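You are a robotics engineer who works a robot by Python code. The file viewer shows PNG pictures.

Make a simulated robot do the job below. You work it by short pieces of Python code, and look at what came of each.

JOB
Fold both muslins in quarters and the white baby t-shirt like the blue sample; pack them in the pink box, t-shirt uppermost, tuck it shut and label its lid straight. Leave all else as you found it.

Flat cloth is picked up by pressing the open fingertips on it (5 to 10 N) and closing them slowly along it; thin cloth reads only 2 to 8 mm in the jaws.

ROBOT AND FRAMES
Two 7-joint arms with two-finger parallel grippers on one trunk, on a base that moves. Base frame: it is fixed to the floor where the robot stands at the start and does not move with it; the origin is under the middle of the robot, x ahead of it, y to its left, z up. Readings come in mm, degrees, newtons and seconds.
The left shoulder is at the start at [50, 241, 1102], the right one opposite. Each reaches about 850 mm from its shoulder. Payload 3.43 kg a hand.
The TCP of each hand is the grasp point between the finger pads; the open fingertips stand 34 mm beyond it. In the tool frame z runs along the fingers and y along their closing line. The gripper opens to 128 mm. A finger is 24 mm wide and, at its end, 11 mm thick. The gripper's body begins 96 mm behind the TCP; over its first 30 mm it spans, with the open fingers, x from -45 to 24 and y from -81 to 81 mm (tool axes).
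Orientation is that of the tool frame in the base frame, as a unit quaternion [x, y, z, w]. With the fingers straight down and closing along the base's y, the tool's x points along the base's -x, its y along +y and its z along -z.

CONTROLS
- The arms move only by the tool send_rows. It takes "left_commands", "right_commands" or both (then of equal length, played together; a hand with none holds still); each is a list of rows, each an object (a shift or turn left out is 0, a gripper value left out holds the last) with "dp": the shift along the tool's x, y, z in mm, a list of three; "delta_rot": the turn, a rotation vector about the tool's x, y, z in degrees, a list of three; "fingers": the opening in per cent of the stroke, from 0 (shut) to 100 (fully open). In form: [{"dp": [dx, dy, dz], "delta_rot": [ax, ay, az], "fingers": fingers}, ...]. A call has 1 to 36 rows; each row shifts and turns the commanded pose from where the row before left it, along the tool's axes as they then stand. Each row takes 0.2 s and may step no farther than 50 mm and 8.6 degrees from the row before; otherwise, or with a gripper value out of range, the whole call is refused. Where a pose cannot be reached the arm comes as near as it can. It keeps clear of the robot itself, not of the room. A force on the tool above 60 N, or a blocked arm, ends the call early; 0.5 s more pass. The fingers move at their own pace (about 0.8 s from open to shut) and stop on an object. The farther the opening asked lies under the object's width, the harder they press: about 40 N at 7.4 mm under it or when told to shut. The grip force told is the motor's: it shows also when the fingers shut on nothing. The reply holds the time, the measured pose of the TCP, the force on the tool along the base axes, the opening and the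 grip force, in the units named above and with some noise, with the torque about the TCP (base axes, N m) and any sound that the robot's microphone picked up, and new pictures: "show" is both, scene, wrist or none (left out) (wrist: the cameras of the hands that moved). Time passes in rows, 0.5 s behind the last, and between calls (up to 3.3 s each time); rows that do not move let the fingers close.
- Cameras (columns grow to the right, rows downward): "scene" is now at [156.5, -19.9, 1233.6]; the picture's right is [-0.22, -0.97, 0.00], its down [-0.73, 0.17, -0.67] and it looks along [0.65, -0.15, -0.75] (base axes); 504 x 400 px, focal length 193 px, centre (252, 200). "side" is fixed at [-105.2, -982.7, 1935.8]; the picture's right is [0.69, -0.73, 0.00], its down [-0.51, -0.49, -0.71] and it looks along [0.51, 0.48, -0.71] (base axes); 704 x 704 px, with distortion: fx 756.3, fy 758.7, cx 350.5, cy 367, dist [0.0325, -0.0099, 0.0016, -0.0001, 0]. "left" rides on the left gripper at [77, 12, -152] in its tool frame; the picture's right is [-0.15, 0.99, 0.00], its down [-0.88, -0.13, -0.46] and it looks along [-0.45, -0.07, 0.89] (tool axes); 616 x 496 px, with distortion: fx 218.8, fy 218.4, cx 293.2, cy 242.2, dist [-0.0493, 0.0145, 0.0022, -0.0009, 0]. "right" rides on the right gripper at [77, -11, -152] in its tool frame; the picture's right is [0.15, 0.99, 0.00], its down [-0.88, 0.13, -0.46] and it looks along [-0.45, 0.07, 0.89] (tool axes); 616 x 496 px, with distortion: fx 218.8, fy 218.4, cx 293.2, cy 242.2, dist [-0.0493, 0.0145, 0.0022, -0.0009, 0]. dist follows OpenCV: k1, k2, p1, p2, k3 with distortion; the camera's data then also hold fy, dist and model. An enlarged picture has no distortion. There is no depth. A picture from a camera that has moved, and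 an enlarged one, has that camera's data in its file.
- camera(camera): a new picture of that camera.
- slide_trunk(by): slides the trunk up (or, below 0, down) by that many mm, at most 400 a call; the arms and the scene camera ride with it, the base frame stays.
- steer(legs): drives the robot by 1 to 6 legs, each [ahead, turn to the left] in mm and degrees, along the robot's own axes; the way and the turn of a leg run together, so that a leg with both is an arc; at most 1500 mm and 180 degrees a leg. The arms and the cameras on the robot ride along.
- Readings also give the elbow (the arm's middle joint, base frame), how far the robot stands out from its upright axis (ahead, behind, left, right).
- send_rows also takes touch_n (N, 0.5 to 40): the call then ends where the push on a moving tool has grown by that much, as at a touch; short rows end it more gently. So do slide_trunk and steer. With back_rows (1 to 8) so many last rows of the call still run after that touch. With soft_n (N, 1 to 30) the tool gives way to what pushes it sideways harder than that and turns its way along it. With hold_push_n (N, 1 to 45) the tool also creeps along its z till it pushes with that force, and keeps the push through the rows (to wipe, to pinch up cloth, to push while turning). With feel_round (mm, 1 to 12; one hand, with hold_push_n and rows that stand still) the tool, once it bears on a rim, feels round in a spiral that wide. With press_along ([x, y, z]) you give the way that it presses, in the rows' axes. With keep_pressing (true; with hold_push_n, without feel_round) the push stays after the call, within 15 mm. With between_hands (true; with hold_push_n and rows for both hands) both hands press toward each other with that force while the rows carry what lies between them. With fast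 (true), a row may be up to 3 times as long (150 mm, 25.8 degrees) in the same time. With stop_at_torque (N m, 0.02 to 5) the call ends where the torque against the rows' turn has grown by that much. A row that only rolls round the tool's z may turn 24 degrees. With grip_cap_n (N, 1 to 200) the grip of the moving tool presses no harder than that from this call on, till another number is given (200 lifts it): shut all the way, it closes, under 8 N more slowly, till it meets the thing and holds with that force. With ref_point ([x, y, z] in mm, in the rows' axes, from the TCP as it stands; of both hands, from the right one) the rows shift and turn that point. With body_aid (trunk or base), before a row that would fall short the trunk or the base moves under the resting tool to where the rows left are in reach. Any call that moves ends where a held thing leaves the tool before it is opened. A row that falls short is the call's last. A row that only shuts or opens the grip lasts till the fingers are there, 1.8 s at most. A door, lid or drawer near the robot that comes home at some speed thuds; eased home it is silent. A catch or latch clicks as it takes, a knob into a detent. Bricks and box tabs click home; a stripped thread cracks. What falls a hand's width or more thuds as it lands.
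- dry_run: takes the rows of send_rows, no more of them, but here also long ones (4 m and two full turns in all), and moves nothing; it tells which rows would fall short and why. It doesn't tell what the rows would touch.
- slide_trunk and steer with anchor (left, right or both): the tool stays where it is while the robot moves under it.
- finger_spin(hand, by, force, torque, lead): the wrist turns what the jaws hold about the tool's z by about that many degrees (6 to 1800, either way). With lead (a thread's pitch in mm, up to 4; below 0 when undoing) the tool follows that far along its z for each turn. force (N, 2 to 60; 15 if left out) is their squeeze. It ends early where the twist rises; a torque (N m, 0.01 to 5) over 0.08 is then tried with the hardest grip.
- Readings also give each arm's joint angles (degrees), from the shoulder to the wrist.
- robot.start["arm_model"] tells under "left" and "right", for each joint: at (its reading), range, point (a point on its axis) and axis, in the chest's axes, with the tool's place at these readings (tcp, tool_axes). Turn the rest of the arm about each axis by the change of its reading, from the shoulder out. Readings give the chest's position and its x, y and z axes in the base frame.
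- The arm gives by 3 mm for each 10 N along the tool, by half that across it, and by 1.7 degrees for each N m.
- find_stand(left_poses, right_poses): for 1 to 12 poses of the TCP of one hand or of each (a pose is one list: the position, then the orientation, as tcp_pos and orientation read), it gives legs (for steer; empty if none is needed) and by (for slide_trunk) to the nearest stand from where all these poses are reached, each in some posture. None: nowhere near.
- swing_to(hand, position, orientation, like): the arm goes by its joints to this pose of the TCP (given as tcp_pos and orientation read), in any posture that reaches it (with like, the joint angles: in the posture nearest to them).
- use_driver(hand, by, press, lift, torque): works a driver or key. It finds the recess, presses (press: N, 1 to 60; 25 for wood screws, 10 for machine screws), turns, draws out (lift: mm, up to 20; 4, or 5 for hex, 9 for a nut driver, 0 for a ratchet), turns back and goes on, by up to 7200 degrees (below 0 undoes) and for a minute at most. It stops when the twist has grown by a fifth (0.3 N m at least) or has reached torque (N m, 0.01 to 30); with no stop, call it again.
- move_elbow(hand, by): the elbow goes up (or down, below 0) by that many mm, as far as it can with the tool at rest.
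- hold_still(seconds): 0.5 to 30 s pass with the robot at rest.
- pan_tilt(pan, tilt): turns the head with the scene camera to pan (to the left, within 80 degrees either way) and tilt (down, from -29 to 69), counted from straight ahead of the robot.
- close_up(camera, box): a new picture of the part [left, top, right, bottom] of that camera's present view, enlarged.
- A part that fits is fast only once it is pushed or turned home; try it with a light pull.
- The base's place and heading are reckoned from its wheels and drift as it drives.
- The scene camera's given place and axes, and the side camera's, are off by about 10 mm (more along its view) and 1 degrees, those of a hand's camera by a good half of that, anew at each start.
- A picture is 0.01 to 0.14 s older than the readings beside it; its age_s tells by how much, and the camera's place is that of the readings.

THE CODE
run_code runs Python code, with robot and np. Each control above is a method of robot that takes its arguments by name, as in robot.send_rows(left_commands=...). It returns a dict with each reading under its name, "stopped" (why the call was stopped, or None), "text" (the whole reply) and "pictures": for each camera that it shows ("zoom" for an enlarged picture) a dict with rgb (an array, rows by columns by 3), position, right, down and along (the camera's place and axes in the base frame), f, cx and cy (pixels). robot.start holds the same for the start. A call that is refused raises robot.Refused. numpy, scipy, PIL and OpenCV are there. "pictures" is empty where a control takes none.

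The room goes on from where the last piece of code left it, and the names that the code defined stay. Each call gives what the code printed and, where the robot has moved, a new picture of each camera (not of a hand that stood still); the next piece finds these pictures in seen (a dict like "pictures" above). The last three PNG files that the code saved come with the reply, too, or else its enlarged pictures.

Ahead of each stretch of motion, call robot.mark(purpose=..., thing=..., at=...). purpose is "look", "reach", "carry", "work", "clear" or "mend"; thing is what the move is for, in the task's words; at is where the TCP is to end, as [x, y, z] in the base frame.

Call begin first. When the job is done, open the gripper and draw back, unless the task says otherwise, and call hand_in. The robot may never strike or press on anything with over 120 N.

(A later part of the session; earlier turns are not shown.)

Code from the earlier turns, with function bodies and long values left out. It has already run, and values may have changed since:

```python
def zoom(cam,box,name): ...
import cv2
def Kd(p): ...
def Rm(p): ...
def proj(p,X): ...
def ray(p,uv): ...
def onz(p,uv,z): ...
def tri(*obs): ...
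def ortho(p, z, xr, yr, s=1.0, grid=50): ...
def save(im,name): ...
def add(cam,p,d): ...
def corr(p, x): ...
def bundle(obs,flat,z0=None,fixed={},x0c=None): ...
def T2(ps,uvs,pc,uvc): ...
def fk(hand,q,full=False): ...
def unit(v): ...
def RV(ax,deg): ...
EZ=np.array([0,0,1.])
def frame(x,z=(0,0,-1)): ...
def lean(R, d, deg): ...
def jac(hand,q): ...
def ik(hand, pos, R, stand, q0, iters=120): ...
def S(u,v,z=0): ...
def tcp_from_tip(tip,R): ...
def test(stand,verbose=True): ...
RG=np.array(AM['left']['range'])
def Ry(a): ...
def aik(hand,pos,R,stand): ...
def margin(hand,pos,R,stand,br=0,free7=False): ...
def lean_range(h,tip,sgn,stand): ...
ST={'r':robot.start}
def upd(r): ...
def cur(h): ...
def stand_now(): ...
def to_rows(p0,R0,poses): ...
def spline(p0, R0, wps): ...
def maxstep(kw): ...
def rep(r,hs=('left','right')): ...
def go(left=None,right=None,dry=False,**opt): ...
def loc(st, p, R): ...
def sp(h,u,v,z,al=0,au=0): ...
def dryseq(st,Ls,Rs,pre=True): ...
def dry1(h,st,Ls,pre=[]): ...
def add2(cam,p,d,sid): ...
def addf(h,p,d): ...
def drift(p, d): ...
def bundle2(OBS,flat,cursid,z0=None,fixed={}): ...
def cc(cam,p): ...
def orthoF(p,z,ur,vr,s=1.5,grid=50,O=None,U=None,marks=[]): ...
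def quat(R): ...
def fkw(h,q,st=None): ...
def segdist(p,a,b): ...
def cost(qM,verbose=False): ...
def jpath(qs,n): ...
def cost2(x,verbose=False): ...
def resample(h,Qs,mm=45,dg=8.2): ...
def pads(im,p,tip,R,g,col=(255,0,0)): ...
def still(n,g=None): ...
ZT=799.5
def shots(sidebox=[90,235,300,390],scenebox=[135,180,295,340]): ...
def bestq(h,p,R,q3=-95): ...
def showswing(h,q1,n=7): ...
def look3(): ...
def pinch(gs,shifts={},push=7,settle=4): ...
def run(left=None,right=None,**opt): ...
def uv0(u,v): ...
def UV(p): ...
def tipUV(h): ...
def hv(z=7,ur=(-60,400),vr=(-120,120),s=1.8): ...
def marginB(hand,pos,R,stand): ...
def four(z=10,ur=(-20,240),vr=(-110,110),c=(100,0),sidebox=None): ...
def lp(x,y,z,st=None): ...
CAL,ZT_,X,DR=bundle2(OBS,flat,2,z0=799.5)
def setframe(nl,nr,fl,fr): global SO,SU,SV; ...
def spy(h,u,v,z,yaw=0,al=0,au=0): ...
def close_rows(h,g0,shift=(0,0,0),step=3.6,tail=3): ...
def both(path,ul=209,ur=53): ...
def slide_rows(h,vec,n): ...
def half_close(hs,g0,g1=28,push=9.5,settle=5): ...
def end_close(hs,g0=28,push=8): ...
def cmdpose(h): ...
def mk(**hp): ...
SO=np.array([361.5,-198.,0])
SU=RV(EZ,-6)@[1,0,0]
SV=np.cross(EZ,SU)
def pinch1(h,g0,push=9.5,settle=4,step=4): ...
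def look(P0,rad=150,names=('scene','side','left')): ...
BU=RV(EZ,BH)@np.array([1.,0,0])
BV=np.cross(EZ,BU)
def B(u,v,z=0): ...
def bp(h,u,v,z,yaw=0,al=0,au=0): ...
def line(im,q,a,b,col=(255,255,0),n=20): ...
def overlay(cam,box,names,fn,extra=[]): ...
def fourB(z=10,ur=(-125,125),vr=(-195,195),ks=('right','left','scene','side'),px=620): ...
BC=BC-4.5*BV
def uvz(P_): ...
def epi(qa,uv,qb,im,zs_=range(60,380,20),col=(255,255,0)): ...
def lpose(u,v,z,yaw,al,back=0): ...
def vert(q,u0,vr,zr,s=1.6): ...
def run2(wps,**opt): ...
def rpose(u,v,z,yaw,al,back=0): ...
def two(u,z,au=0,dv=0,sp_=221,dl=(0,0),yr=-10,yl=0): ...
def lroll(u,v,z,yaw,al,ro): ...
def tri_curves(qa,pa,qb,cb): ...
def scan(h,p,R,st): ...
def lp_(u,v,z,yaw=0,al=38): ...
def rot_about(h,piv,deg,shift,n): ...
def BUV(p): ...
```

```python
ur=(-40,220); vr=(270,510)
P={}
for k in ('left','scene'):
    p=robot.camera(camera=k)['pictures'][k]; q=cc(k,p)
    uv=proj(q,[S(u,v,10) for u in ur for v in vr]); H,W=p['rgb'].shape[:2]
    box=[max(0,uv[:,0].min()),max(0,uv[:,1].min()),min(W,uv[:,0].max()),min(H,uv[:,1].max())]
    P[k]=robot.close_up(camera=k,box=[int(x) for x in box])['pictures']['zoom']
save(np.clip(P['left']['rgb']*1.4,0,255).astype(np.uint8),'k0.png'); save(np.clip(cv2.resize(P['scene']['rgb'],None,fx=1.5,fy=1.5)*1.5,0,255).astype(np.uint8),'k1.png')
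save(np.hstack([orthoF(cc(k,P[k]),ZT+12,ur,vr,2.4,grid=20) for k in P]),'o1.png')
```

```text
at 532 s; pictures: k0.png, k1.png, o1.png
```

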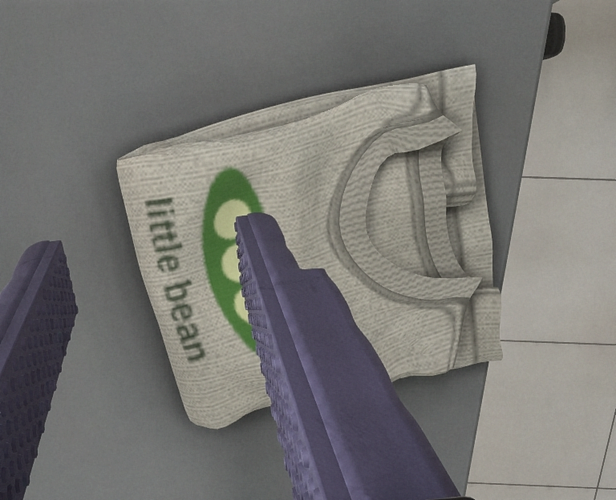

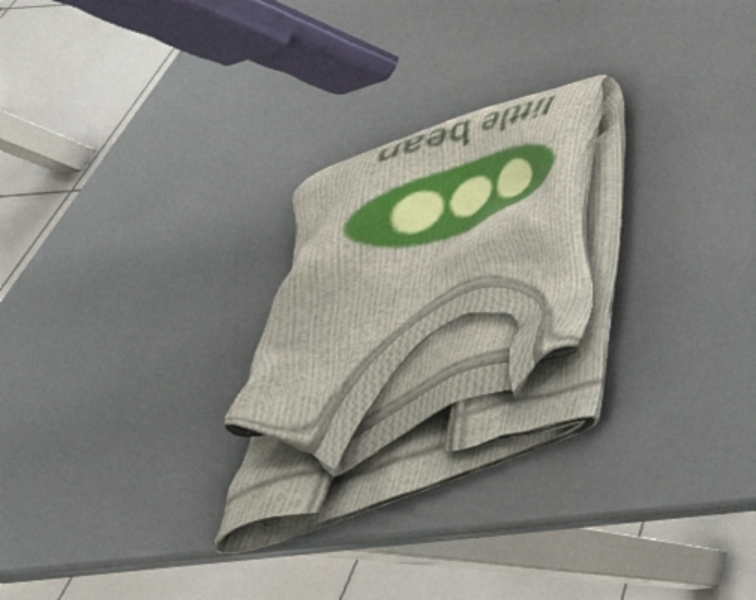

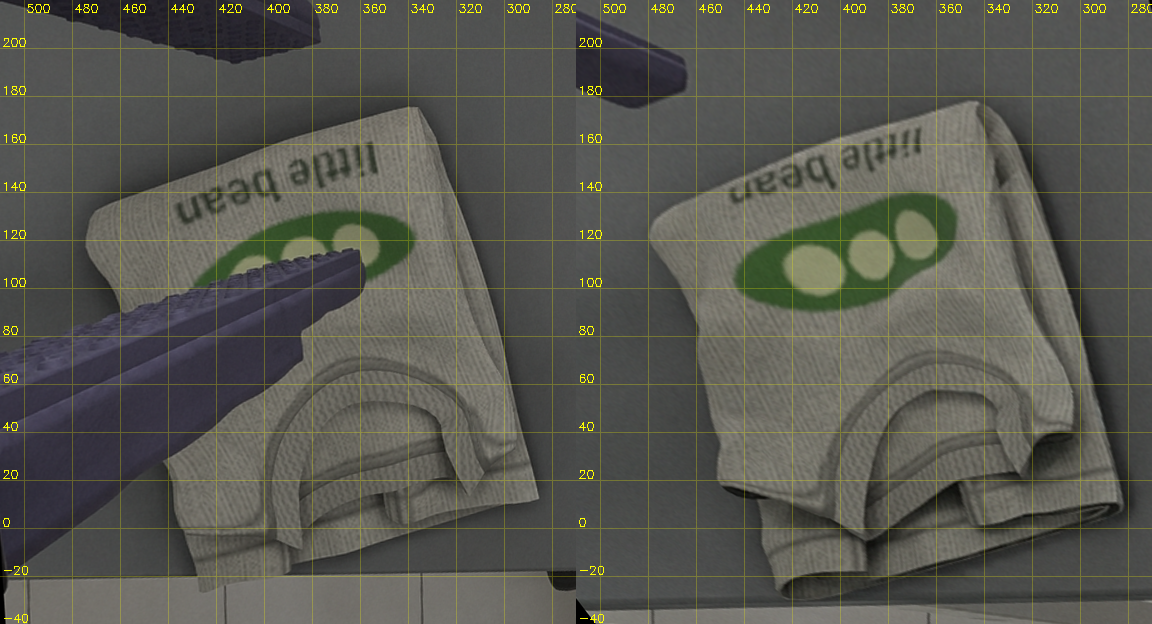

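```python
print(RG.T)
def hang(h,tip,head,t,roll):
    # fingers pointing along heading 'head' (deg, world), tilted t below horizontal; roll 0: closing vertical, camera toward the open end; roll 90: camera up
    d=RV(EZ,head)@np.array([1.,0,0]); z=d*np.cos(np.radians(t))-EZ*np.sin(np.radians(t))
    side=np.cross(EZ,d)*(1 if h=='right' else -1)      # -a
    up=np.cross(z,side)*(1 if h=='right' else -1)
    x=side*np.cos(np.radians(roll))+up*np.sin(np.radians(roll))
    R=frame(x,z); return np.array(tip)-34*z,R
st=stand_now(); print(st)
p,R=hang('left',S(-33,318,5),-6+18-90,0,0); print(R.round(2)); print('L pick',scan('left',p,R,st))
for s2 in [(60,-190,4,1192),(60,-100,0,1192),(0,-190,10,1192),(60,-190,20,1192),(127,-191,20,1192),(127,-191,4,1100),(60,-190,4,1100)]:
    print(s2,'L pick',scan('left',p,R,s2))
p,R=hang('right',S(-33,150,5),-6-18+90,0,0); print(R.round(2))
for s2 in [st,(60,-190,4,1192),(0,-190,4,1192),(0,-190,-10,1192),(0,-190,20,1192),(0,-190,4,1100)]:
    print(s2,'R pick',scan('right',p,R,s2))
for s2 in [st,(60,-190,4,1192),(190,-450,-5,1192),(100,-450,-5,1192)]:
    for nm,(u,v,z,hd,t,ro) in dict(a=(45,-75,150,0,5,70),b=(20,45,55,11,28,57)).items():
        p,R=hang('right',B(u,v,z),-5.2+hd,t,ro); print(s2,'R lay',nm,scan('right',p,R,s2))
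        p,R=hang('left',B(u,-v,z),-5.2-hd,t,ro); print(s2,'L lay',nm,scan('left',p,R,s2))
```

```text
[[ -66.  -23. -147.    2. -164. -115. -172.]
 [ 170.  147.  147.  144.  164.  115.  172.]]
(127.8, -191.1, 4.0, 1191.7)
[[-1.   0.   0.2]
 [-0.2 -0.  -1. ]
 [ 0.  -1.   0. ]]
L pick ['b0 q3[12..-138] best m25 [10, 69, -71, 67, 0, 90, 118] Ez1068', 'b1 q3[12..-19] best m17 [-19, 51, -7, 67, 145, -97, -38] Ez997', 'b1 q3[-138..-138] best m8 [54, 65, -138, 67, -154, -94, -79] Ez1095']
(60, -190, 4, 1192) L pick ['b0 q3[8..-134] best m24 [22, 63, -73, 58, -1, 91, 126] Ez1046', 'b1 q3[8..-31] best m18 [-2, 49, -18, 58, 145, -97, -35] Ez984', 'b1 q3[-129..-134] best m12 [56, 58, -135, 58, -151, -95, -71] Ez1081']
(60, -100, 0, 1192) L pick ['b0 q3[24..-134] best m41 [11, 67, -67, 78, 1, 74, 121] Ez1055', 'b1 q3[24..-23] best m28 [-19, 40, -1, 78, 135, -86, -28] Ez959', 'b1 q3[-127..-134] best m12 [57, 63, -135, 78, -149, -79, -79] Ez1095']
(0, -190, 10, 1192) L pick ['b0 q3[-14..-137] best m18 [42, 46, -89, 38, 1, 97, 133] Ez1021', 'b1 q3[-14..-53] best m14 [27, 42, -44, 38, 148, -100, -36] Ez984', 'b1 q3[-123..-137] best m13 [57, 42, -133, 38, -147, -100, -59] Ez1048']
(60, -190, 20, 1192) L pick ['b0 q3[-21..-135] best m19 [47, 43, -97, 43, -1, 95, 132] Ez1025', 'b1 q3[-21..-61] best m15 [31, 39, -52, 43, 147, -99, -35] Ez982', 'b1 q3[-135..-135] best m11 [60, 38, -135, 43, -153, -98, -59] Ez1053']
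(127, -191, 20, 1192) L pick ['b0 q3[-15..-138] best m23 [44, 54, -99, 57, -1, 91, 126] Ez1046', 'b1 q3[-15..-57] best m17 [16, 47, -42, 57, 145, -97, -35] Ez984']
(127, -191, 4, 1100) L pick ['b0 q3[21..-126] best m30 [-25, 83, -29, 88, 1, 84, 125] Ez1050', 'b1 q3[27..9] best m18 [-35, 51, 16, 88, 145, -95, -23] Ez932']
(60, -190, 4, 1100) L pick ['b0 q3[7..-130] best m31 [12, 78, -57, 80, -1, 84, 134] Ez1020', 'b1 q3[22..-4] best m20 [-17, 50, 7, 80, 141, -95, -17] Ez903']
[[-0.9  0.   0.4]
 [ 0.4 -0.   0.9]
 [ 0.   1.   0. ]]
(127.8, -191.1, 4.0, 1191.7) R pick ['b0 q3[-135..-12] best m41 [17, 31, -101, 103, 74, 39, 33] Ez925', 'b1 q3[-135..-66] best m34 [2, 31, -84, 103, -123, -27, -138] Ez916', 'b1 q3[-48..-12] best m33 [-30, 15, -42, 103, 130, -25, -53] Ez922']
(60, -190, 4, 1192) R pick ['b0 q3[-136..-11] best m44 [26, 30, -102, 100, 77, 37, 41] Ez941', 'b1 q3[-136..-66] best m42 [12, 31, -84, 100, -121, -26, -130] Ez923', 'b1 q3[-51..-11] best m36 [-19, 16, -41, 100, 127, -23, -42] Ez902']
(0, -190, 4, 1192) R pick ['b0 q3[-138..-8] best m49 [29, 30, -96, 95, 70, 32, 53] Ez947', 'b1 q3[-138..-69] best m47 [26, 30, -91, 95, -114, -29, -125] Ez941', 'b1 q3[-50..-8] best m37 [-11, 14, -40, 95, 124, -25, -33] Ez891']
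(0, -190, -10, 1192) R pick ['b0 q3[-136..-19] best m42 [26, 20, -89, 87, 35, 20, 84] Ez924', 'b1 q3[-136..-84] best m41 [38, 19, -104, 87, -117, -29, -114] Ez951', 'b1 q3[-65..-19] best m35 [3, 12, -55, 87, 126, -25, -29] Ez886']
(0, -190, 20, 1192) R pick ['b0 q3[-138..0] best m42 [29, 40, -103, 102, 85, 50, 41] Ez971', 'b1 q3[-138..-49] best m42 [2, 38, -67, 102, -121, -29, -128] Ez937', 'b1 q3[-31..0] best m34 [-26, 12, -23, 102, 128, -26, -41] Ez910']
(0, -190, 4, 1100) R pick ['b0 q3[-137..-62] best m29 [54, 32, -116, 114, 104, 43, 33] Ez930', 'b0 q3[-54..-54] best m8 [1, 28, -55, 114, -90, 4, -164] Ez818', 'b1 q3[-137..-15] best m29 [4, 30, -59, 114, 99, 0, 10] Ez823']
(127.8, -191.1, 4.0, 1191.7) R lay a ['b0 q3[-130..-4] best m28 [30, 75, -63, 104, 136, 44, 103] Ez1111', 'b0 q3[16..49] best m25 [6, 3, 30, 104, -138, 33, -59] Ez886', 'b1 q3[-130..5] best m40 [68, 76, -106, 104, -44, -50, -67] Ez1150', 'b1 q3[16..49] best m34 [1, 12, 23, 104, 36, -27, 136] Ez890', 'b1 q3[129..138] best m11 [89, -12, 133, 104, 11, -86, 29] Ez1174']
(127.8, -191.1, 4.0, 1191.7) L lay a far
(127.8, -191.1, 4.0, 1191.7) R lay b ['b1 q3[-133..-30] best m36 [73, 66, -110, 107, -12, -40, -107] Ez1143', 'b1 q3[-3..30] best m33 [3, 11, 11, 107, 21, -50, 136] Ez889']
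(127.8, -191.1, 4.0, 1191.7) L lay b far
(60, -190, 4, 1192) R lay a ['b0 q3[-133..-14] best m25 [46, 66, -73, 90, 138, 37, 103] Ez1097', 'b0 q3[11..59] best m24 [19, 3, 31, 90, -139, 32, -66] Ez904', 'b1 q3[-133..-1] best m54 [60, 67, -92, 90, -41, -41, -70] Ez1122', 'b1 q3[9..59] best m35 [14, 13, 20, 90, 35, -25, 133] Ez904', 'b1 q3[123..136] best m13 [90, -9, 133, 90, 9, -73, 26] Ez1178']
(60, -190, 4, 1192) L lay a far
(60, -190, 4, 1192) R lay b ['b1 q3[-134..-41] best m51 [65, 59, -95, 92, -3, -32, -119] Ez1115', 'b1 q3[-10..35] best m35 [15, 13, 7, 92, 21, -47, 136] Ez905']
(60, -190, 4, 1192) L lay b far
(190, -450, -5, 1192) R lay a ['b0 q3[-109..-17] best m32 [11, 16, -42, 112, 132, 53, 43] Ez898', 'b1 q3[-138..-24] best m32 [53, 33, -93, 112, -33, -82, -102] Ez1030']
(190, -450, -5, 1192) L lay a ['b0 q3[-26..-104] best m34 [20, 13, -54, 106, 129, 62, 49] Ez907', 'b1 q3[-26..-138] best m38 [25, 16, -61, 106, -48, -67, -127] Ez921']
(190, -450, -5, 1192) R lay b ['b0 q3[-49..-29] best m12 [3, -10, -32, 103, 151, 53, -10] Ez890', 'b1 q3[-137..-52] best m40 [52, 19, -89, 103, -9, -74, -128] Ez1010']
(190, -450, -5, 1192) L lay b ['b0 q3[-37..-61] best m16 [15, -6, -48, 94, 148, 60, 10] Ez900', 'b1 q3[-55..-137] best m31 [52, 9, -89, 94, -9, -76, -129] Ez1002']
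(100, -450, -5, 1192) R lay a ['b0 q3[-99..-13] best m29 [21, 7, -35, 94, 135, 42, 40] Ez908', 'b1 q3[-137..-18] best m49 [50, 26, -79, 94, -33, -65, -107] Ez1011']
(100, -450, -5, 1192) L lay a ['b0 q3[-20..-93] best m30 [28, 7, -47, 89, 133, 50, 49] Ez924', 'b1 q3[-20..-136] best m42 [59, 20, -90, 89, -28, -71, -101] Ez1036']
(100, -450, -5, 1192) R lay b ['b0 q3[-25..-25] best m8 [19, -14, -26, 84, 156, 48, -11] Ez914', 'b1 q3[-137..-52] best m36 [61, 14, -90, 84, -1, -60, -127] Ez1042']
(100, -450, -5, 1192) L lay b ['b0 q3[-34..-40] best m10 [26, -11, -38, 77, 154, 51, 5] Ez927', 'b1 q3[-49..-137] best m29 [60, 6, -89, 77, -2, -61, -129] Ez1035']
at 532 s; pictures: none, as the robot has not moved
```

```python
def corner(h,tip,ahead,splay,beta,cam='in'):
    # shirt's long axis has world heading 'ahead'; its held end is tilted up by beta; fingers lie in the shirt's plane, splayed inward
    a0=RV(EZ,ahead)@np.array([1.,0,0]); b=np.cross(EZ,a0); a=a0*np.cos(np.radians(beta))-EZ*np.sin(np.radians(beta))
    inw=b if h=='right' else -b
    z=a*np.cos(np.radians(splay))+inw*np.sin(np.radians(splay))
    x=inw*np.cos(np.radians(splay))-a*np.sin(np.radians(splay))
    R=frame(x if cam=='in' else -x,z); return np.array(tip)-34*z,R
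def short(l): return l if isinstance(l,str) else [s for s in l]
for s2 in [(-130,-209,4,1192),(-130,-209,4,1100),(-80,-205,4,1150)]:
    print('==',s2)
    for cam in ('in','out'):
        p,R=corner('right',S(-21,0,25),-6-28,28,-8,cam); print(' R1',cam,scan('right',p,R,s2))
        p,R=corner('right',S(-26,0,5),-6,28,0,cam); print(' R2',cam,scan('right',p,R,s2))
        p,R=corner('left',S(-26,64,25),-6,28,-8,cam); print(' L2',cam,scan('left',p,R,s2))
s2=(170,-470,-5,1192); print('==',s2)
for cam in ('in','out'):
    for nm,(u,z,be) in dict(touch=(45,145,55),rel=(-30,55,45)).items():
        for h,sg in (('right',-1),('left',1)):
            p,R=corner(h,B(u,32*sg,z),-5.2,28,be,cam); print(' ',nm,h,cam,scan(h,p,R,s2))
```

```text
== (-130, -209, 4, 1192)
 R1 in ['b0 q3[-106..-35] best m27 [14, 5, -79, 76, 97, 87, 13] Ez891', 'b1 q3[-106..-99] best m9 [31, 4, -103, 76, -61, -103, -162] Ez922', 'b1 q3[-47..-35] best m11 [-11, -10, -41, 76, -124, -58, -160] Ez891']
 R2 in ['b0 q3[-136..-11] best m48 [22, 28, -90, 95, 103, 64, 24] Ez929', 'b1 q3[-136..-27] best m30 [-17, 7, -34, 95, -130, -21, -142] Ez892', 'b1 q3[-14..-11] best m11 [-26, -11, -15, 95, 149, -17, -76] Ez910']
 L2 in ['b0 q3[9..-138] best m53 [0, 32, -48, 91, 34, 30, 76] Ez920', 'b1 q3[9..-19] best m28 [-15, 8, -14, 91, 135, -33, -47] Ez889', 'b1 q3[-43..-138] best m48 [19, 40, -76, 91, -114, -43, -123] Ez955']
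 R1 out ['b0 q3[-106..-99] best m9 [31, 4, -103, 76, 119, 103, -162] Ez922', 'b0 q3[-47..-35] best m11 [-11, -10, -41, 76, 56, 58, -160] Ez891', 'b1 q3[-106..-35] best m27 [14, 5, -79, 76, -83, -87, 13] Ez891']
 R2 out ['b0 q3[-136..-11] best m30 [-17, 7, -34, 95, 50, 21, -142] Ez892', 'b1 q3[-136..-27] best m48 [22, 28, -90, 95, -77, -64, 24] Ez929', 'b1 q3[-14..-11] best m11 [-26, -11, -15, 95, 149, -17, 104] Ez910']
 L2 out ['b0 q3[9..-138] best m53 [0, 32, -48, 91, 34, 30, -104] Ez920', 'b1 q3[9..-19] best m28 [-15, 8, -14, 91, 135, -33, 133] Ez889', 'b1 q3[-43..-138] best m53 [22, 40, -81, 91, -110, -46, 55] Ez962']
== (-130, -209, 4, 1100)
 R1 in ['b0 q3[-96..-39] best m30 [12, 8, -74, 96, 97, 84, -5] Ez798']
 R2 in ['b0 q3[-137..-24] best m29 [49, 30, -113, 115, 124, 84, 18] Ez910', 'b1 q3[-137..-112] best m18 [62, 23, -128, 115, -47, -95, -154] Ez950', 'b1 q3[-29..-18] best m19 [-26, -4, -25, 115, -73, -3, 149] Ez814']
 L2 in ['b0 q3[-15..-138] best m32 [-12, 24, -26, 111, -24, 11, 126] Ez816', 'b1 q3[3..-25] best m32 [-17, 12, -15, 111, 113, -21, -19] Ez803', 'b1 q3[-35..-138] best m32 [-1, 38, -43, 111, -122, -17, -126] Ez846']
 R1 out ['b1 q3[-96..-39] best m30 [12, 8, -74, 96, -83, -84, -5] Ez798']
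 R2 out ['b0 q3[-137..-112] best m18 [62, 23, -128, 115, 133, 95, -154] Ez950', 'b0 q3[-29..-24] best m19 [-26, -4, -25, 115, 107, 3, 149] Ez814', 'b0 q3[-20..-18] best m13 [-29, -10, -21, 115, -106, 4, -2] Ez824', 'b1 q3[-137..-22] best m29 [49, 30, -113, 115, -56, -84, 18] Ez910']
 L2 out ['b0 q3[3..-138] best m32 [-17, 12, -15, 111, -67, 21, -19] Ez803', 'b1 q3[-15..-25] best m24 [-14, 21, -23, 111, 140, -13, 141] Ez812', 'b1 q3[-35..-138] best m32 [-1, 38, -43, 111, -122, -17, 54] Ez846']
== (-80, -205, 4, 1150)
 R1 in ['b0 q3[-97..-37] best m29 [3, 7, -74, 90, 87, 85, 3] Ez840', 'b1 q3[-40..-37] best m9 [-26, -13, -38, 90, -137, -51, -161] Ez874']
 R2 in ['b0 q3[-138..-15] best m35 [27, 31, -102, 109, 108, 77, 16] Ez904', 'b1 q3[-138..-101] best m17 [50, 22, -129, 109, -56, -98, -154] Ez951', 'b1 q3[-42..-28] best m26 [-30, 6, -31, 109, -134, -17, -146] Ez872', 'b1 q3[-19..-15] best m12 [-36, -9, -20, 109, 152, -14, -81] Ez893']
 L2 in ['b0 q3[5..-136] best m37 [-23, 17, -20, 107, -32, 23, 124] Ez868', 'b1 q3[5..-20] best m31 [-25, 11, -15, 107, 133, -27, -44] Ez865', 'b1 q3[-39..-136] best m37 [-1, 42, -57, 107, -122, -32, -128] Ez908']
 R1 out ['b0 q3[-40..-37] best m9 [-26, -13, -38, 90, 43, 51, -161] Ez874', 'b1 q3[-97..-37] best m29 [3, 7, -74, 90, -93, -85, 3] Ez840']
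 R2 out ['b0 q3[-138..-101] best m17 [50, 22, -129, 109, 124, 98, -154] Ez951', 'b0 q3[-42..-15] best m26 [-30, 6, -31, 109, 46, 17, -146] Ez872', 'b1 q3[-138..-28] best m35 [27, 31, -102, 109, -72, -77, 16] Ez904', 'b1 q3[-19..-15] best m12 [-36, -9, -20, 109, 152, -14, 99] Ez893']
 L2 out ['b0 q3[5..-136] best m37 [-23, 17, -20, 107, -32, 23, -56] Ez868', 'b1 q3[5..-20] best m31 [-25, 11, -15, 107, 133, -27, 136] Ez865', 'b1 q3[-39..-136] best m37 [-1, 42, -57, 107, -122, -32, 52] Ez908']
== (170, -470, -5, 1192)
  touch right in ['b0 q3[-137..-10] best m46 [90, 37, -99, 98, -110, 40, -29] Ez1187', 'b1 q3[-130..0] best m42 [50, 26, -44, 98, 50, -72, 130] Ez1021']
  touch left in ['b0 q3[-15..-136] best m47 [79, 35, -85, 97, -115, 49, -32] Ez1142', 'b1 q3[-4..-125] best m41 [51, 24, -46, 97, 49, -72, 131] Ez1022']
  rel right in ['b0 q3[-74..-27] best m10 [30, 35, -51, 114, -153, 55, -41] Ez969', 'b1 q3[-137..-116] best m20 [91, 37, -125, 114, 9, -37, -152] Ez1185', 'b1 q3[-79..-4] best m29 [30, 35, -51, 114, 27, -55, 139] Ez969']
  rel left in ['b0 q3[-39..-71] best m9 [32, 33, -54, 113, -155, 55, -39] Ez970', 'b1 q3[-6..-76] best m30 [12, 10, -25, 113, 21, -68, 110] Ez895', 'b1 q3[-116..-136] best m21 [91, 34, -125, 113, 9, -38, -151] Ez1184']
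  touch right out ['b0 q3[-130..-10] best m37 [55, 30, -52, 98, -126, 67, 134] Ez1044', 'b1 q3[-137..0] best m46 [90, 37, -99, 98, 70, -40, -29] Ez1187']
  touch left out ['b0 q3[-15..-125] best m36 [56, 28, -54, 97, -127, 67, 135] Ez1046', 'b1 q3[-4..-136] best m47 [56, 28, -54, 97, 53, -67, -45] Ez1046']
  rel right out ['b0 q3[-74..-27] best m10 [30, 35, -51, 114, -153, 55, 139] Ez969', 'b1 q3[-137..-4] best m29 [84, 40, -116, 114, 13, -38, 17] Ez1156']
  rel left out ['b0 q3[-39..-71] best m9 [32, 33, -54, 113, -155, 55, 141] Ez970', 'b1 q3[-6..-136] best m30 [12, 10, -25, 113, 21, -68, -70] Ez895']
at 532 s; pictures: none, as the robot has not moved
```

```python
print([l for l in ST['r']['text'].split('\n') if l.startswith(('stands','robot x','chest','trunk'))])
ims=[]
for k in ('left','right'):
    p=robot.camera(camera=k)['pictures'][k]; q=cc(k,p)
    ims.append(ortho(q,0,(-1200,400),(-1100,900),0.3,200))
save(np.hstack(ims),'o1.png')
s2=(-150,-212,2,1192)
def press(u,v,z,rot,ln=20):
    # left hand pressing on the shirt; rot: shirt axis relative to the table normal
    a=RV(EZ,rot)@SU; R=lean(frame(-a),-a,ln); return tcp_from_tip(S(u,v,z),R),R
for nm,(p,R) in dict(start=press(105,385,20,14.7),end=press(50,40,20,-28)).items(): print(nm,scan('left',p,R,s2))
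for v0 in (-40,-80):
    p,R=corner('right',S(-22,v0,26),-34,28,-8,'out'); print(v0,'R1',scan('right',p,R,s2))
    p,R=corner('left',S(-28,v0+66,26),-6,28,-8,'out'); print(v0,'L2',scan('left',p,R,s2))
```

```text
['trunk travel left (down, up): [-363.0, 38.0]', 'robot x, y, heading: [127.8, -191.1, 4.0]', 'stands out: [560.0, 280.0, 580.0, 520.0]', 'chest position: [127.3, -193.7, 1191.7]', 'chest axes: [[0.9973, 0.0729, -0.0002], [-0.0729, 0.9973, -0.0002], [0.0002, 0.0002, 1.0]]']
start ['b0 q3[137..114] best m12 [97, -9, 134, 58, 72, 43, 140] Ez1217', 'b0 q3[66..35] best m14 [56, -8, 43, 58, 148, 82, 156] Ez1033', 'b0 q3[-36..-137] best m21 [87, 39, -110, 58, -91, 53, -150] Ez1171', 'b1 q3[137..114] best m12 [97, -9, 134, 58, -108, -43, -40] Ez1217', 'b1 q3[66..-137] best m54 [77, 40, -89, 58, 76, -60, 29] Ez1135']
end ['b0 q3[-57..-137] best m26 [95, 16, -120, 83, -93, 45, -146] Ez1210', 'b1 q3[-13..-137] best m44 [74, 22, -89, 83, 67, -66, 28] Ez1112']
-40 R1 ['b0 q3[-113..-95] best m12 [35, 9, -106, 80, 122, 103, -160] Ez934', 'b0 q3[-48..-27] best m14 [-12, -8, -36, 80, 53, 51, -157] Ez890', 'b1 q3[-113..-27] best m31 [12, 9, -75, 80, -86, -81, 13] Ez890']
-40 L2 ['b0 q3[3..-137] best m53 [6, 31, -55, 90, 49, 31, -118] Ez919', 'b1 q3[3..-23] best m26 [-14, 4, -14, 90, 133, -30, 131] Ez886', 'b1 q3[-43..-137] best m54 [21, 36, -78, 90, -108, -44, 51] Ez949']
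-80 R1 ['b0 q3[-111..-89] best m12 [33, 16, -105, 86, 119, 102, -160] Ez934', 'b0 q3[-50..-20] best m17 [-16, -5, -32, 86, 51, 47, -154] Ez891', 'b1 q3[-111..-20] best m37 [8, 15, -71, 86, -88, -78, 14] Ez891']
-80 L2 ['b0 q3[-3..-138] best m47 [4, 24, -54, 89, 48, 29, -122] Ez904', 'b1 q3[-3..-23] best m23 [-14, 0, -18, 89, 135, -28, 126] Ez886', 'b1 q3[-43..-138] best m54 [28, 31, -89, 89, -97, -50, 43] Ez948']
at 532 s; pictures: o1.png
```

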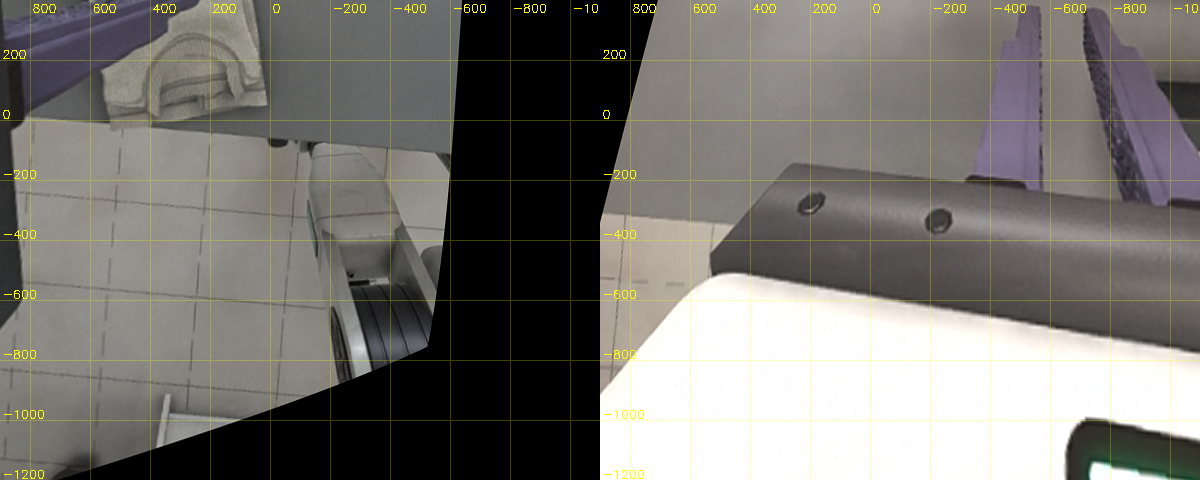

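```python
robot.mark(purpose='reach',thing='white baby t-shirt',at=press(105,385,20,14.7)[0].tolist())
r=upd(robot.steer(legs=[[-280,-2]])); rep(r); print(stand_now())
P={}
for k in ('left','scene','right'):
    P[k]=robot.camera(camera=k)['pictures'][k]
q=cc('scene',P['scene'])
uv=proj(q,[S(u,v,0) for u in (-40,200) for v in (-160,500)]); print(uv)
z=zoom('scene',[int(uv[:,0].min()),int(uv[:,1].min()),int(uv[:,0].max()),int(uv[:,1].max())],'k1.png')
save(np.vstack([orthoF(cc('scene',z),ZT,(-60,200),(-160,500),1.7,grid=20),orthoF(cc('right',P['right']),ZT,(-60,200),(-160,500),1.7,grid=20)]),'o1.png')
```

```text
t 533.9 stopped: None
  left tcp [276.4 120.2 972.4] tip [276.5 113.4 939.1] F [-0.1 -0.4 -1.4] gap 49.7 grip 0.1 q [ 114.   65. -119.  102.  -71.   75.  -57.] elb [  15.  311. 1244.]
  right tcp [ 320.1 -457.8 1018.5] tip [ 322.9 -463.   985. ] F [1.2 0.1 0.4] gap 22.3 grip 0.1 q [ 114.   47. -111.  104.  -84.   88.   58.] elb [ 112. -655. 1278.]
(-160.8, -208.3, 1.5, 1191.7)
[[270.8 231.8]
 [ 51.7 251.6]
 [260.7 181.1]
 [ 88.5 193.4]]
at 534 s; pictures: scene, right, left, side, k1.png, o1.png
```

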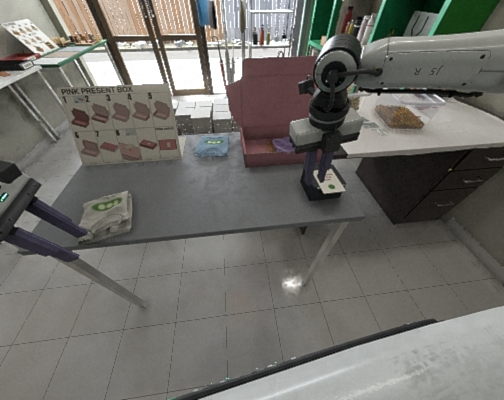

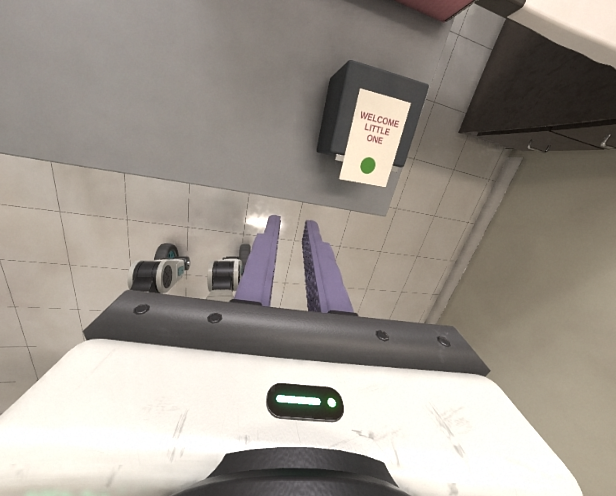

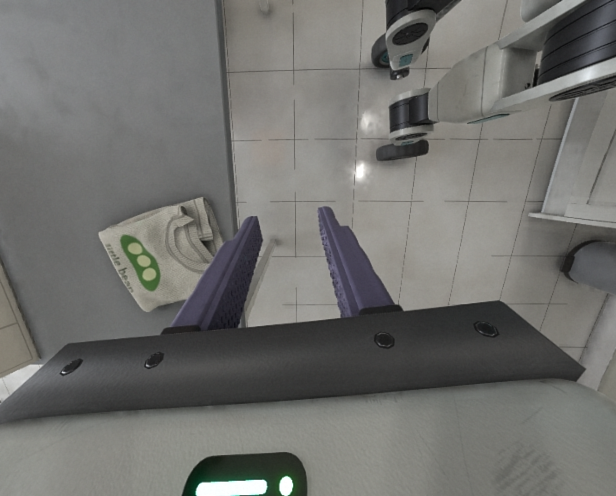

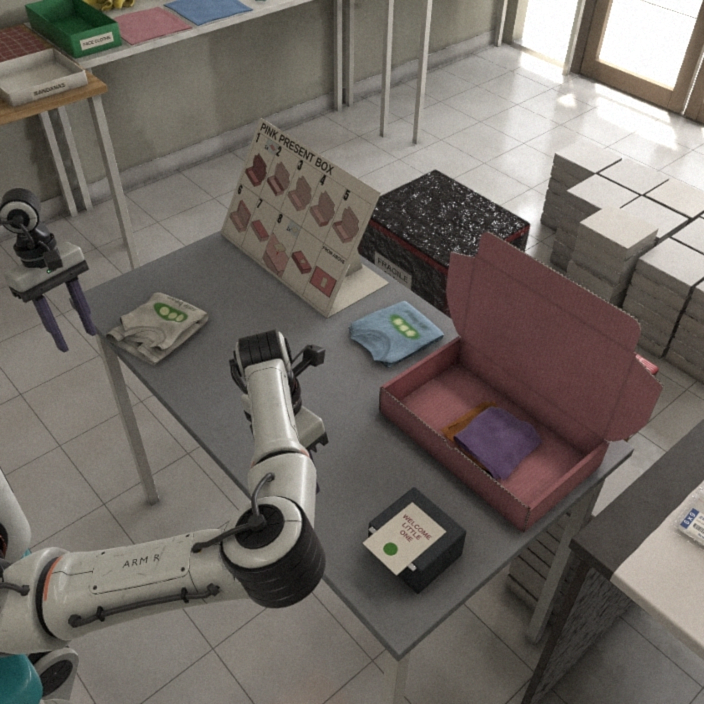

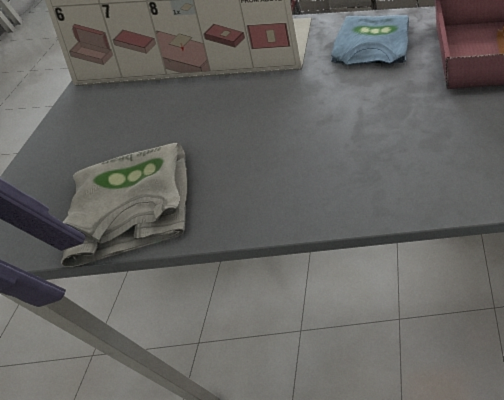

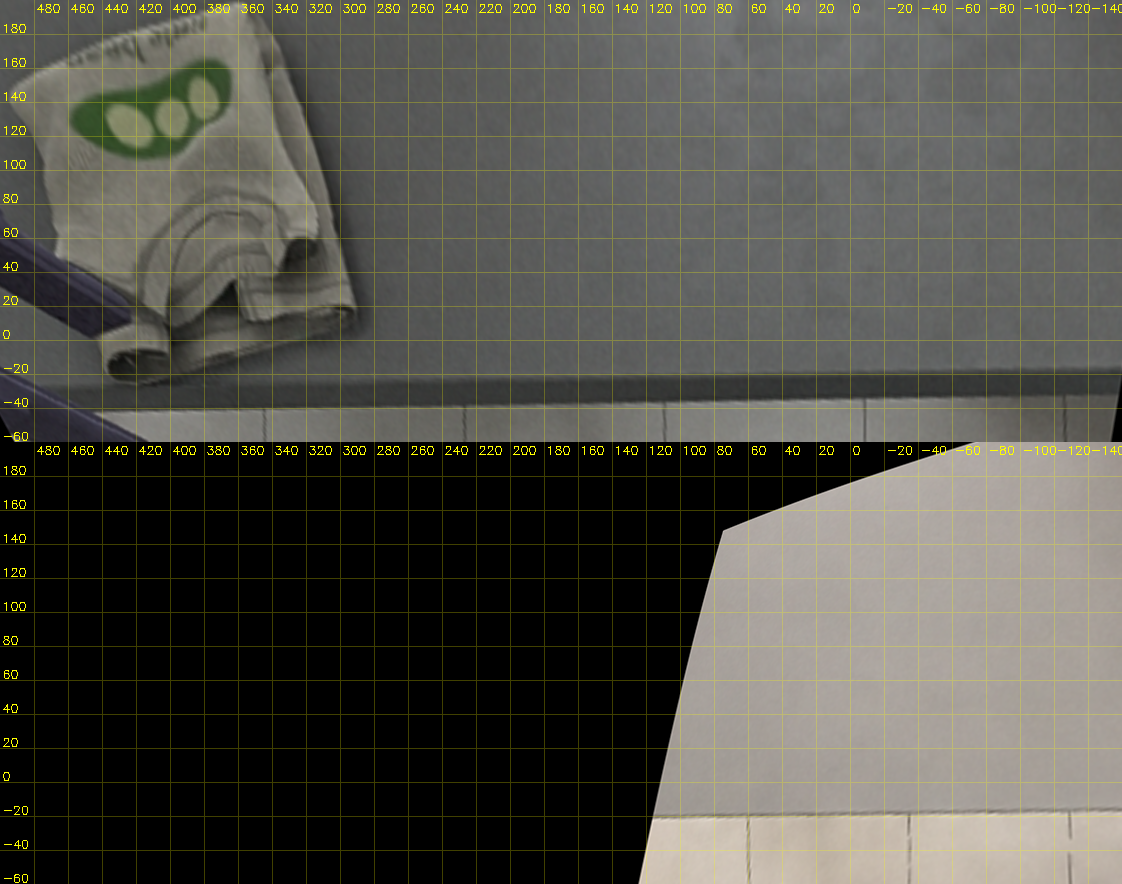

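```python
zr=zoom('right',[300,70,460,230],'k0.png')
zl=zoom('left',[90,0,330,330],'k1.png')
zs=zoom('scene',[235,140,375,235],'k2.png'); save(cv2.resize(zs['rgb'],None,fx=2,fy=2),'k2.png')
for nm,z,c in (('r',zr,'right'),('s',zs,'scene')):
    print(nm,z['rgb'].shape,{k:proj(cc(c,z),X[k])[0].round(1).tolist() for k in ('tab_nr','lNL','lNR','bFLt','bFLb')})
print(zl['rgb'].shape)
```

```text
r (500, 616, 3) {'tab_nr': [314.9, 463.0], 'lNL': [177.7, 353.0], 'lNR': [317.7, 374.9], 'bFLt': [-394.9, -808.7], 'bFLb': [-309.8, -518.4]}
s (400, 504, 3) {'tab_nr': [468.9, 305.8], 'lNL': [323.0, 222.8], 'lNR': [401.7, 213.8], 'bFLt': [34.6, 79.8], 'bFLb': [36.2, 128.3]}
(500, 616, 3)
at 534 s; pictures: k0.png, k1.png, k2.png
```

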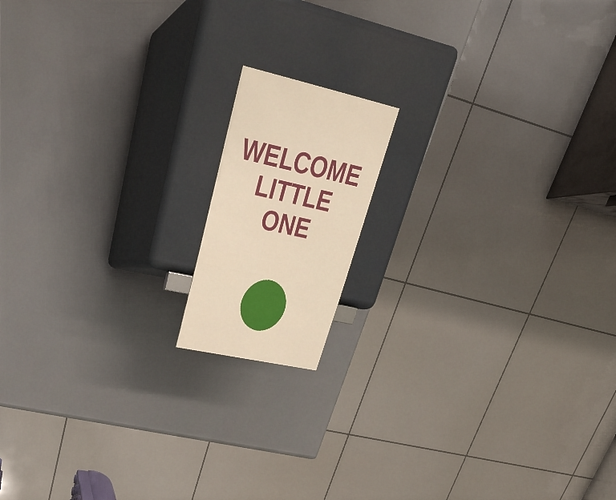

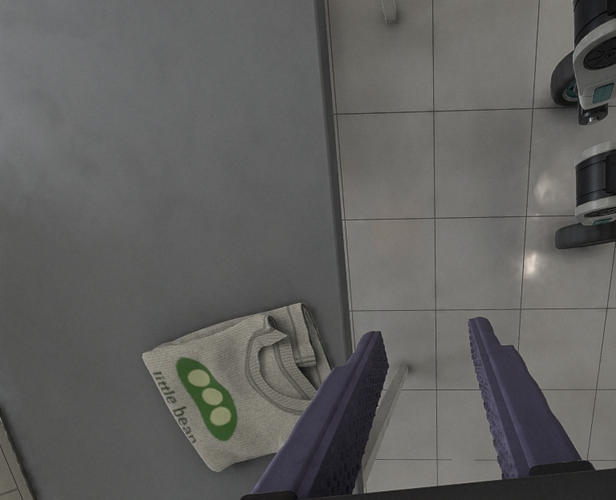

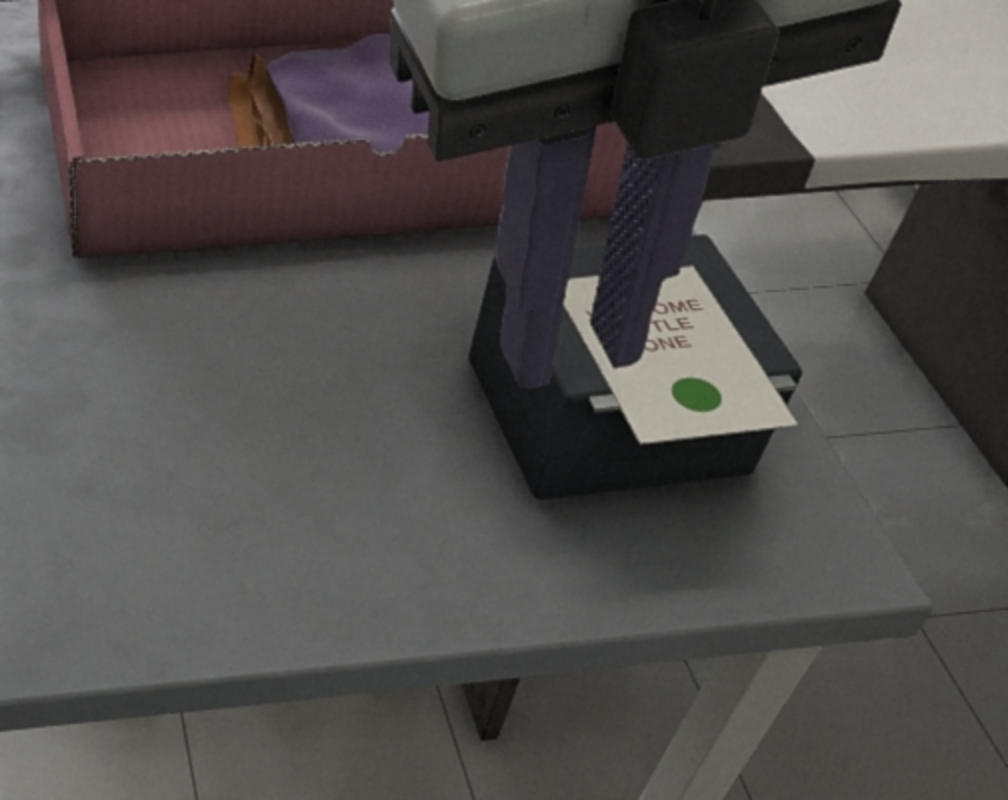

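```python
from scipy.optimize import least_squares
TW=[np.eye(3),np.zeros(3)]
_cc0=cc
def cc(cam,p):
    q=_cc0(cam,p)
    if cam=='side':
        q=dict(q); A,t=TW; q['position']=A@np.array(q['position'])+t
        for k in ('right','down','along'): q[k]=A@np.array(q[k])
    return q
def reloc(pts,edges,apply=True):
    global SO,SU,SV,BC,BU,BV
    c=np.array([500,-300,0.])
    def T(x): A=RV(EZ,x[2]); return A,c-A@c+[x[0],x[1],0]
    def f(x):
        A,t=T(x); r=[]
        for q,name,uv,w in pts:
            Xw=A@X[name]+t; r+=list((onz(q,uv,Xw[2])-Xw)[:2]*w)
        a=A@X['tab_nr']+t; b=A@X['tab_nl']+t; n=np.cross(EZ,unit(b-a))
        for q,uv,w in edges: r.append((onz(q,uv,ZT-1)-a)@n*w)
        return np.array(r)
    s=least_squares(f,np.zeros(3)); print('drift',s.x.round(2),'res',s.fun.round(1))
    if apply:
        A,t=T(s.x)
        SO=A@SO+t; SU=A@SU; SV=A@SV; BC=A@BC+t; BU=A@BU; BV=A@BV
        for k in X: X[k]=A@X[k]+t
        TW[0],TW[1]=A@TW[0],A@TW[1]+t
    return s.x
qr,ql,qs=cc('right',zr),cc('left',zl),cc('scene',zs)
print(SO,BC)
x=reloc([(qr,'lNL',(176,347),1),(qr,'lNR',(317,370),1),(qr,'tab_nr',(317,458),.7),(qs,'lNL',(320,221.5),.5),(qs,'lNR',(398,212.5),.5),(qs,'tab_nr',(465.5,303.5),.4)],[(qr,(0,406),1),(ql,(314.5,5),1),(ql,(344,350),1),(qs,(0,353),.5)])
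hd=lambda U:np.degrees(np.arctan2(U[1],U[0]))
print(SO,hd(SU),BC,hd(BU),'edge',UV(X['tab_nr']),UV(X['tab_nl']))
ur=(-40,220); vr=(270,510)
p=robot.camera(camera='side')['pictures']['side']; q=cc('side',p); uv=proj(q,[S(u,v,10) for u in ur for v in vr])
zd=zoom('side',[int(uv[:,0].min()),int(uv[:,1].min()),int(uv[:,0].max()),int(uv[:,1].max())],'k2.png')
save(np.hstack([orthoF(ql,ZT+12,ur,vr,2.4,grid=20),orthoF(cc('side',zd),ZT+12,ur,vr,2.4,grid=20)]),'o1.png')
```

```text
[ 361.5 -198.     0. ] [ 731.6 -527.5    0. ]
drift [1.5 1.6 0.2] res [ 0.5  0.2 -0.1 -0.1  0.6 -1.1 -0.1  0.3 -0.1  0.6  0.2  0.2  0.8 -0.3
 -0.4  1.5]
[ 362.7 -196.8    0. ] -5.84240296231191 [ 733.7 -525.3    0. ] -5.042402962311909 edge [ -14.4 -492.6] [-25.5 601.8]
at 534 s; pictures: k2.png, o1.png
```

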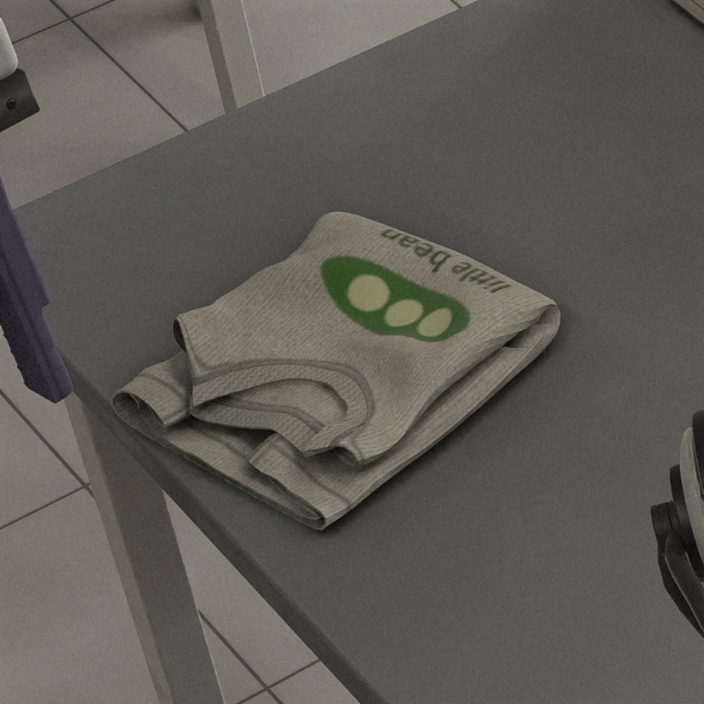

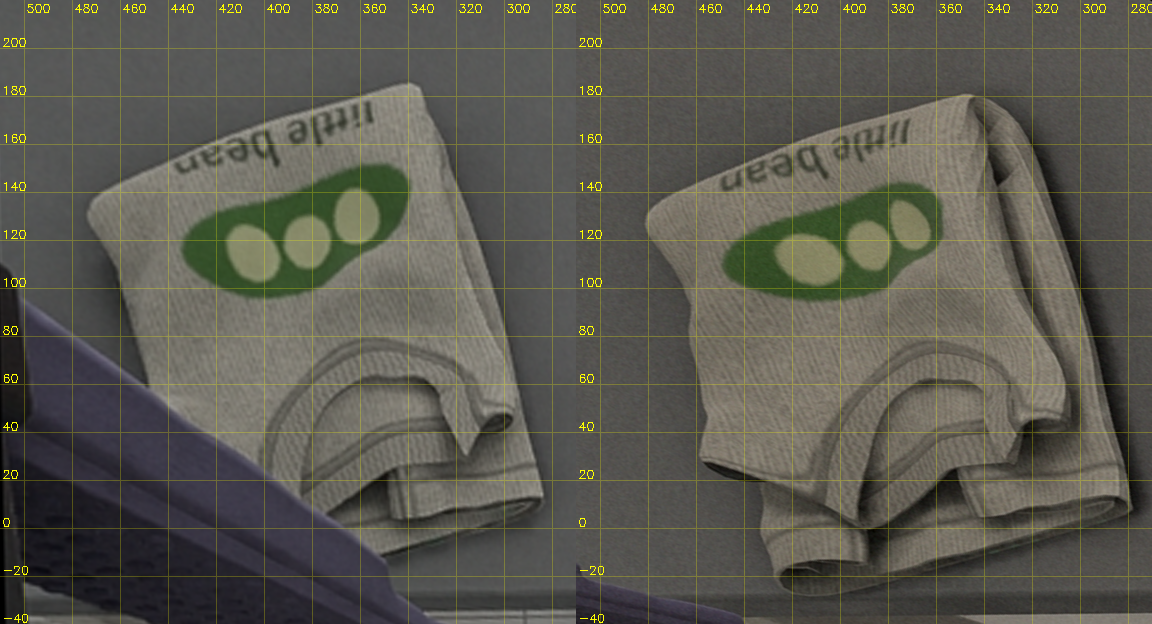

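```python
V0=-60; UE=-18.8
def R1(back=0,up=0,gap=62):
    p,R=corner('right',S(UE-3,V0,-4),hd(SU)+0.6-28,28,-8,'out')
    n=R[:,1]*np.sign(R[2,1]); return p+n*gap/2-back*SU+EZ*up,R
def press(u,v,z,rot,ln=20):
    a=RV(EZ,rot)@SU; R=lean(frame(-a),-a,ln); return tcp_from_tip(S(u,v,z),R),R
st=stand_now()
pR,RR=R1(45,15); print(pR,RR.round(2)); print(scan('right',pR,RR,st))
pL,RL=press(108,380,95,14.7,22); print(scan('left',pL,RL,st)); print(scan('left',*press(114,385,14,14.7,22),st))
def pickq(h,p,R,br,q3):
    Q,mar,E,W=aik(h,p,R,stand_now()); ok=np.where(mar[br]>8)[0]; i=ok[np.argmin(np.abs(Q[br,ok,2]-q3))]; return Q[br,i]
qR=pickq('right',pR,RR,1,-75); qL=pickq('left',pL,RL,1,-100); print(qR.round(),qL.round())
showswing('right',qR,9); showswing('left',qL,9)
```

```text
[ 253.  -244.4  837. ] [[-0.1  0.1  1. ]
 [-1.  -0.1 -0.1]
 [ 0.1 -1.   0.1]]
['b0 q3[-108..-108] best m8 [33, 13, -109, 90, 118, 107, -164] Ez932', 'b0 q3[-43..-27] best m14 [-21, -6, -35, 90, 49, 48, -157] Ez899', 'b1 q3[-108..-27] best m35 [5, 13, -73, 90, -91, -79, 9] Ez887']
['b0 q3[136..125] best m11 [106, -11, 133, 63, 70, 46, 142] Ez1262', 'b0 q3[56..34] best m13 [61, -8, 38, 63, 150, 90, 158] Ez1053', 'b0 q3[-29..-135] best m23 [96, 40, -112, 63, -89, 57, -148] Ez1211', 'b1 q3[136..125] best m11 [106, -11, 133, 63, -110, -46, -38] Ez1262', 'b1 q3[56..-135] best m50 [88, 42, -97, 63, 81, -63, 31] Ez1182']
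['b0 q3[137..98] best m14 [94, -9, 130, 54, 76, 43, 142] Ez1198', 'b0 q3[82..36] best m14 [59, -8, 47, 54, 146, 77, 156] Ez1042', 'b0 q3[-37..-136] best m21 [85, 37, -109, 54, -91, 50, -151] Ez1162', 'b1 q3[137..98] best m14 [94, -9, 130, 54, -104, -43, -38] Ez1198', 'b1 q3[82..-136] best m51 [69, 37, -74, 54, 66, -63, 26] Ez1106']
[  8.  14. -76.  90. -88. -82.   9.] [  91.   42. -102.   63.   84.  -61.   32.]
[ 322. -464.  985.] [ 0.1 -0.1 -1. ] cam [ 400. -438. 1185.] w [ 299. -423. 1251.] e [ 110. -655. 1278.]
[ 339. -344.  917.] [ 0.1  0.2 -1. ] cam [ 410. -369. 1120.] w [ 308. -394. 1180.] e [ 138. -638. 1232.]
[ 335. -225.  880.] [ 0.1  0.5 -0.8] cam [ 402. -311. 1067.] w [ 301. -366. 1108.] e [ 154. -619. 1177.]
[ 324. -127.  877.] [ 0.2  0.8 -0.6] cam [ 382. -272. 1025.] w [ 281. -339. 1038.] e [ 156. -600. 1117.]
[320. -64. 895.] [ 0.3  0.9 -0.3] cam [ 354. -256.  988.] w [ 247. -312.  973.] e [ 141. -581. 1056.]
[328. -49. 915.] [ 0.5  0.9 -0. ] cam [ 316. -262.  949.] w [ 202. -287.  916.] e [ 111. -562.  999.]
[340. -81. 918.] [0.7 0.7 0.2] cam [ 262. -282.  904.] w [ 147. -264.  869.] e [  66. -542.  950.]
[ 334. -153.  891.] [0.9 0.3 0.2] cam [ 186. -307.  858.] w [  86. -243.  833.] e [   9. -523.  912.]
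[ 287. -247.  841.] [ 1.  -0.1  0.1] cam [  86. -325.  824.] w [  20. -224.  808.] e [ -57. -503.  890.]
[276. 112. 939.] [ 0.  -0.2 -1. ] cam [ 279.   58. 1148.] w [ 276.  166. 1203.] e [  15.  310. 1244.]
[333.  15. 981.] [ 0.1 -0.6 -0.8] cam [ 339.   54. 1193.] w [ 295.  167. 1201.] e [  30.  303. 1242.]
[ 410.  -37. 1049.] [ 0.3 -0.8 -0.6] cam [ 400.   86. 1227.] w [ 314.  168. 1197.] e [  45.  295. 1239.]
[ 496.  -33. 1113.] [ 0.6 -0.7 -0.3] cam [ 446.  142. 1229.] w [ 333.  167. 1192.] e [  60.  286. 1235.]
[ 574.   21. 1143.] [ 0.8 -0.5 -0.2] cam [ 466.  200. 1197.] w [ 350.  165. 1186.] e [  74.  276. 1229.]
[ 623.   98. 1123.] [ 0.9 -0.2 -0.2] cam [ 457.  236. 1140.] w [ 367.  163. 1178.] e [  87.  266. 1222.]
[ 628.  165. 1057.] [ 0.9  0.  -0.4] cam [ 424.  234. 1082.] w [ 382.  161. 1169.] e [ 100.  255. 1213.]
[586. 193. 969.] [ 0.7  0.1 -0.7] cam [ 384.  199. 1044.] w [ 396.  158. 1158.] e [ 112.  244. 1203.]
[509. 170. 894.] [ 0.4  0.1 -0.9] cam [ 350.  145. 1039.] w [ 409.  155. 1145.] e [ 122.  232. 1192.]
at 534 s; pictures: none, as the robot has not moved
```

```python
robot.mark(purpose='reach',thing='white baby t-shirt',at=pR.tolist())
try:
    r=upd(robot.swing_to(hand='right',position=pR.tolist(),orientation=list(quat(RR)),like=qR.tolist())); rep(r,['right'])
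except robot.Refused as e: print('refused',e)
robot.mark(purpose='reach',thing='white baby t-shirt',at=pL.tolist())
try:
    r=upd(robot.swing_to(hand='left',position=pL.tolist(),orientation=list(quat(RL)),like=qL.tolist())); rep(r,['left'])
except robot.Refused as e: print('refused',e)
```

```text
refused it found no way there; nothing moved
t 538.1 stopped: None
  left tcp [496.7 168.  926.2] tip [509.3 170.  894.7] F [-0.2  0.1 -1. ] gap 49.7 grip 0.1 q [  90.   42. -100.   63.   83.  -62.   32.] elb [ 122.  232. 1187.]
at 538 s; pictures: scene, left, side
```

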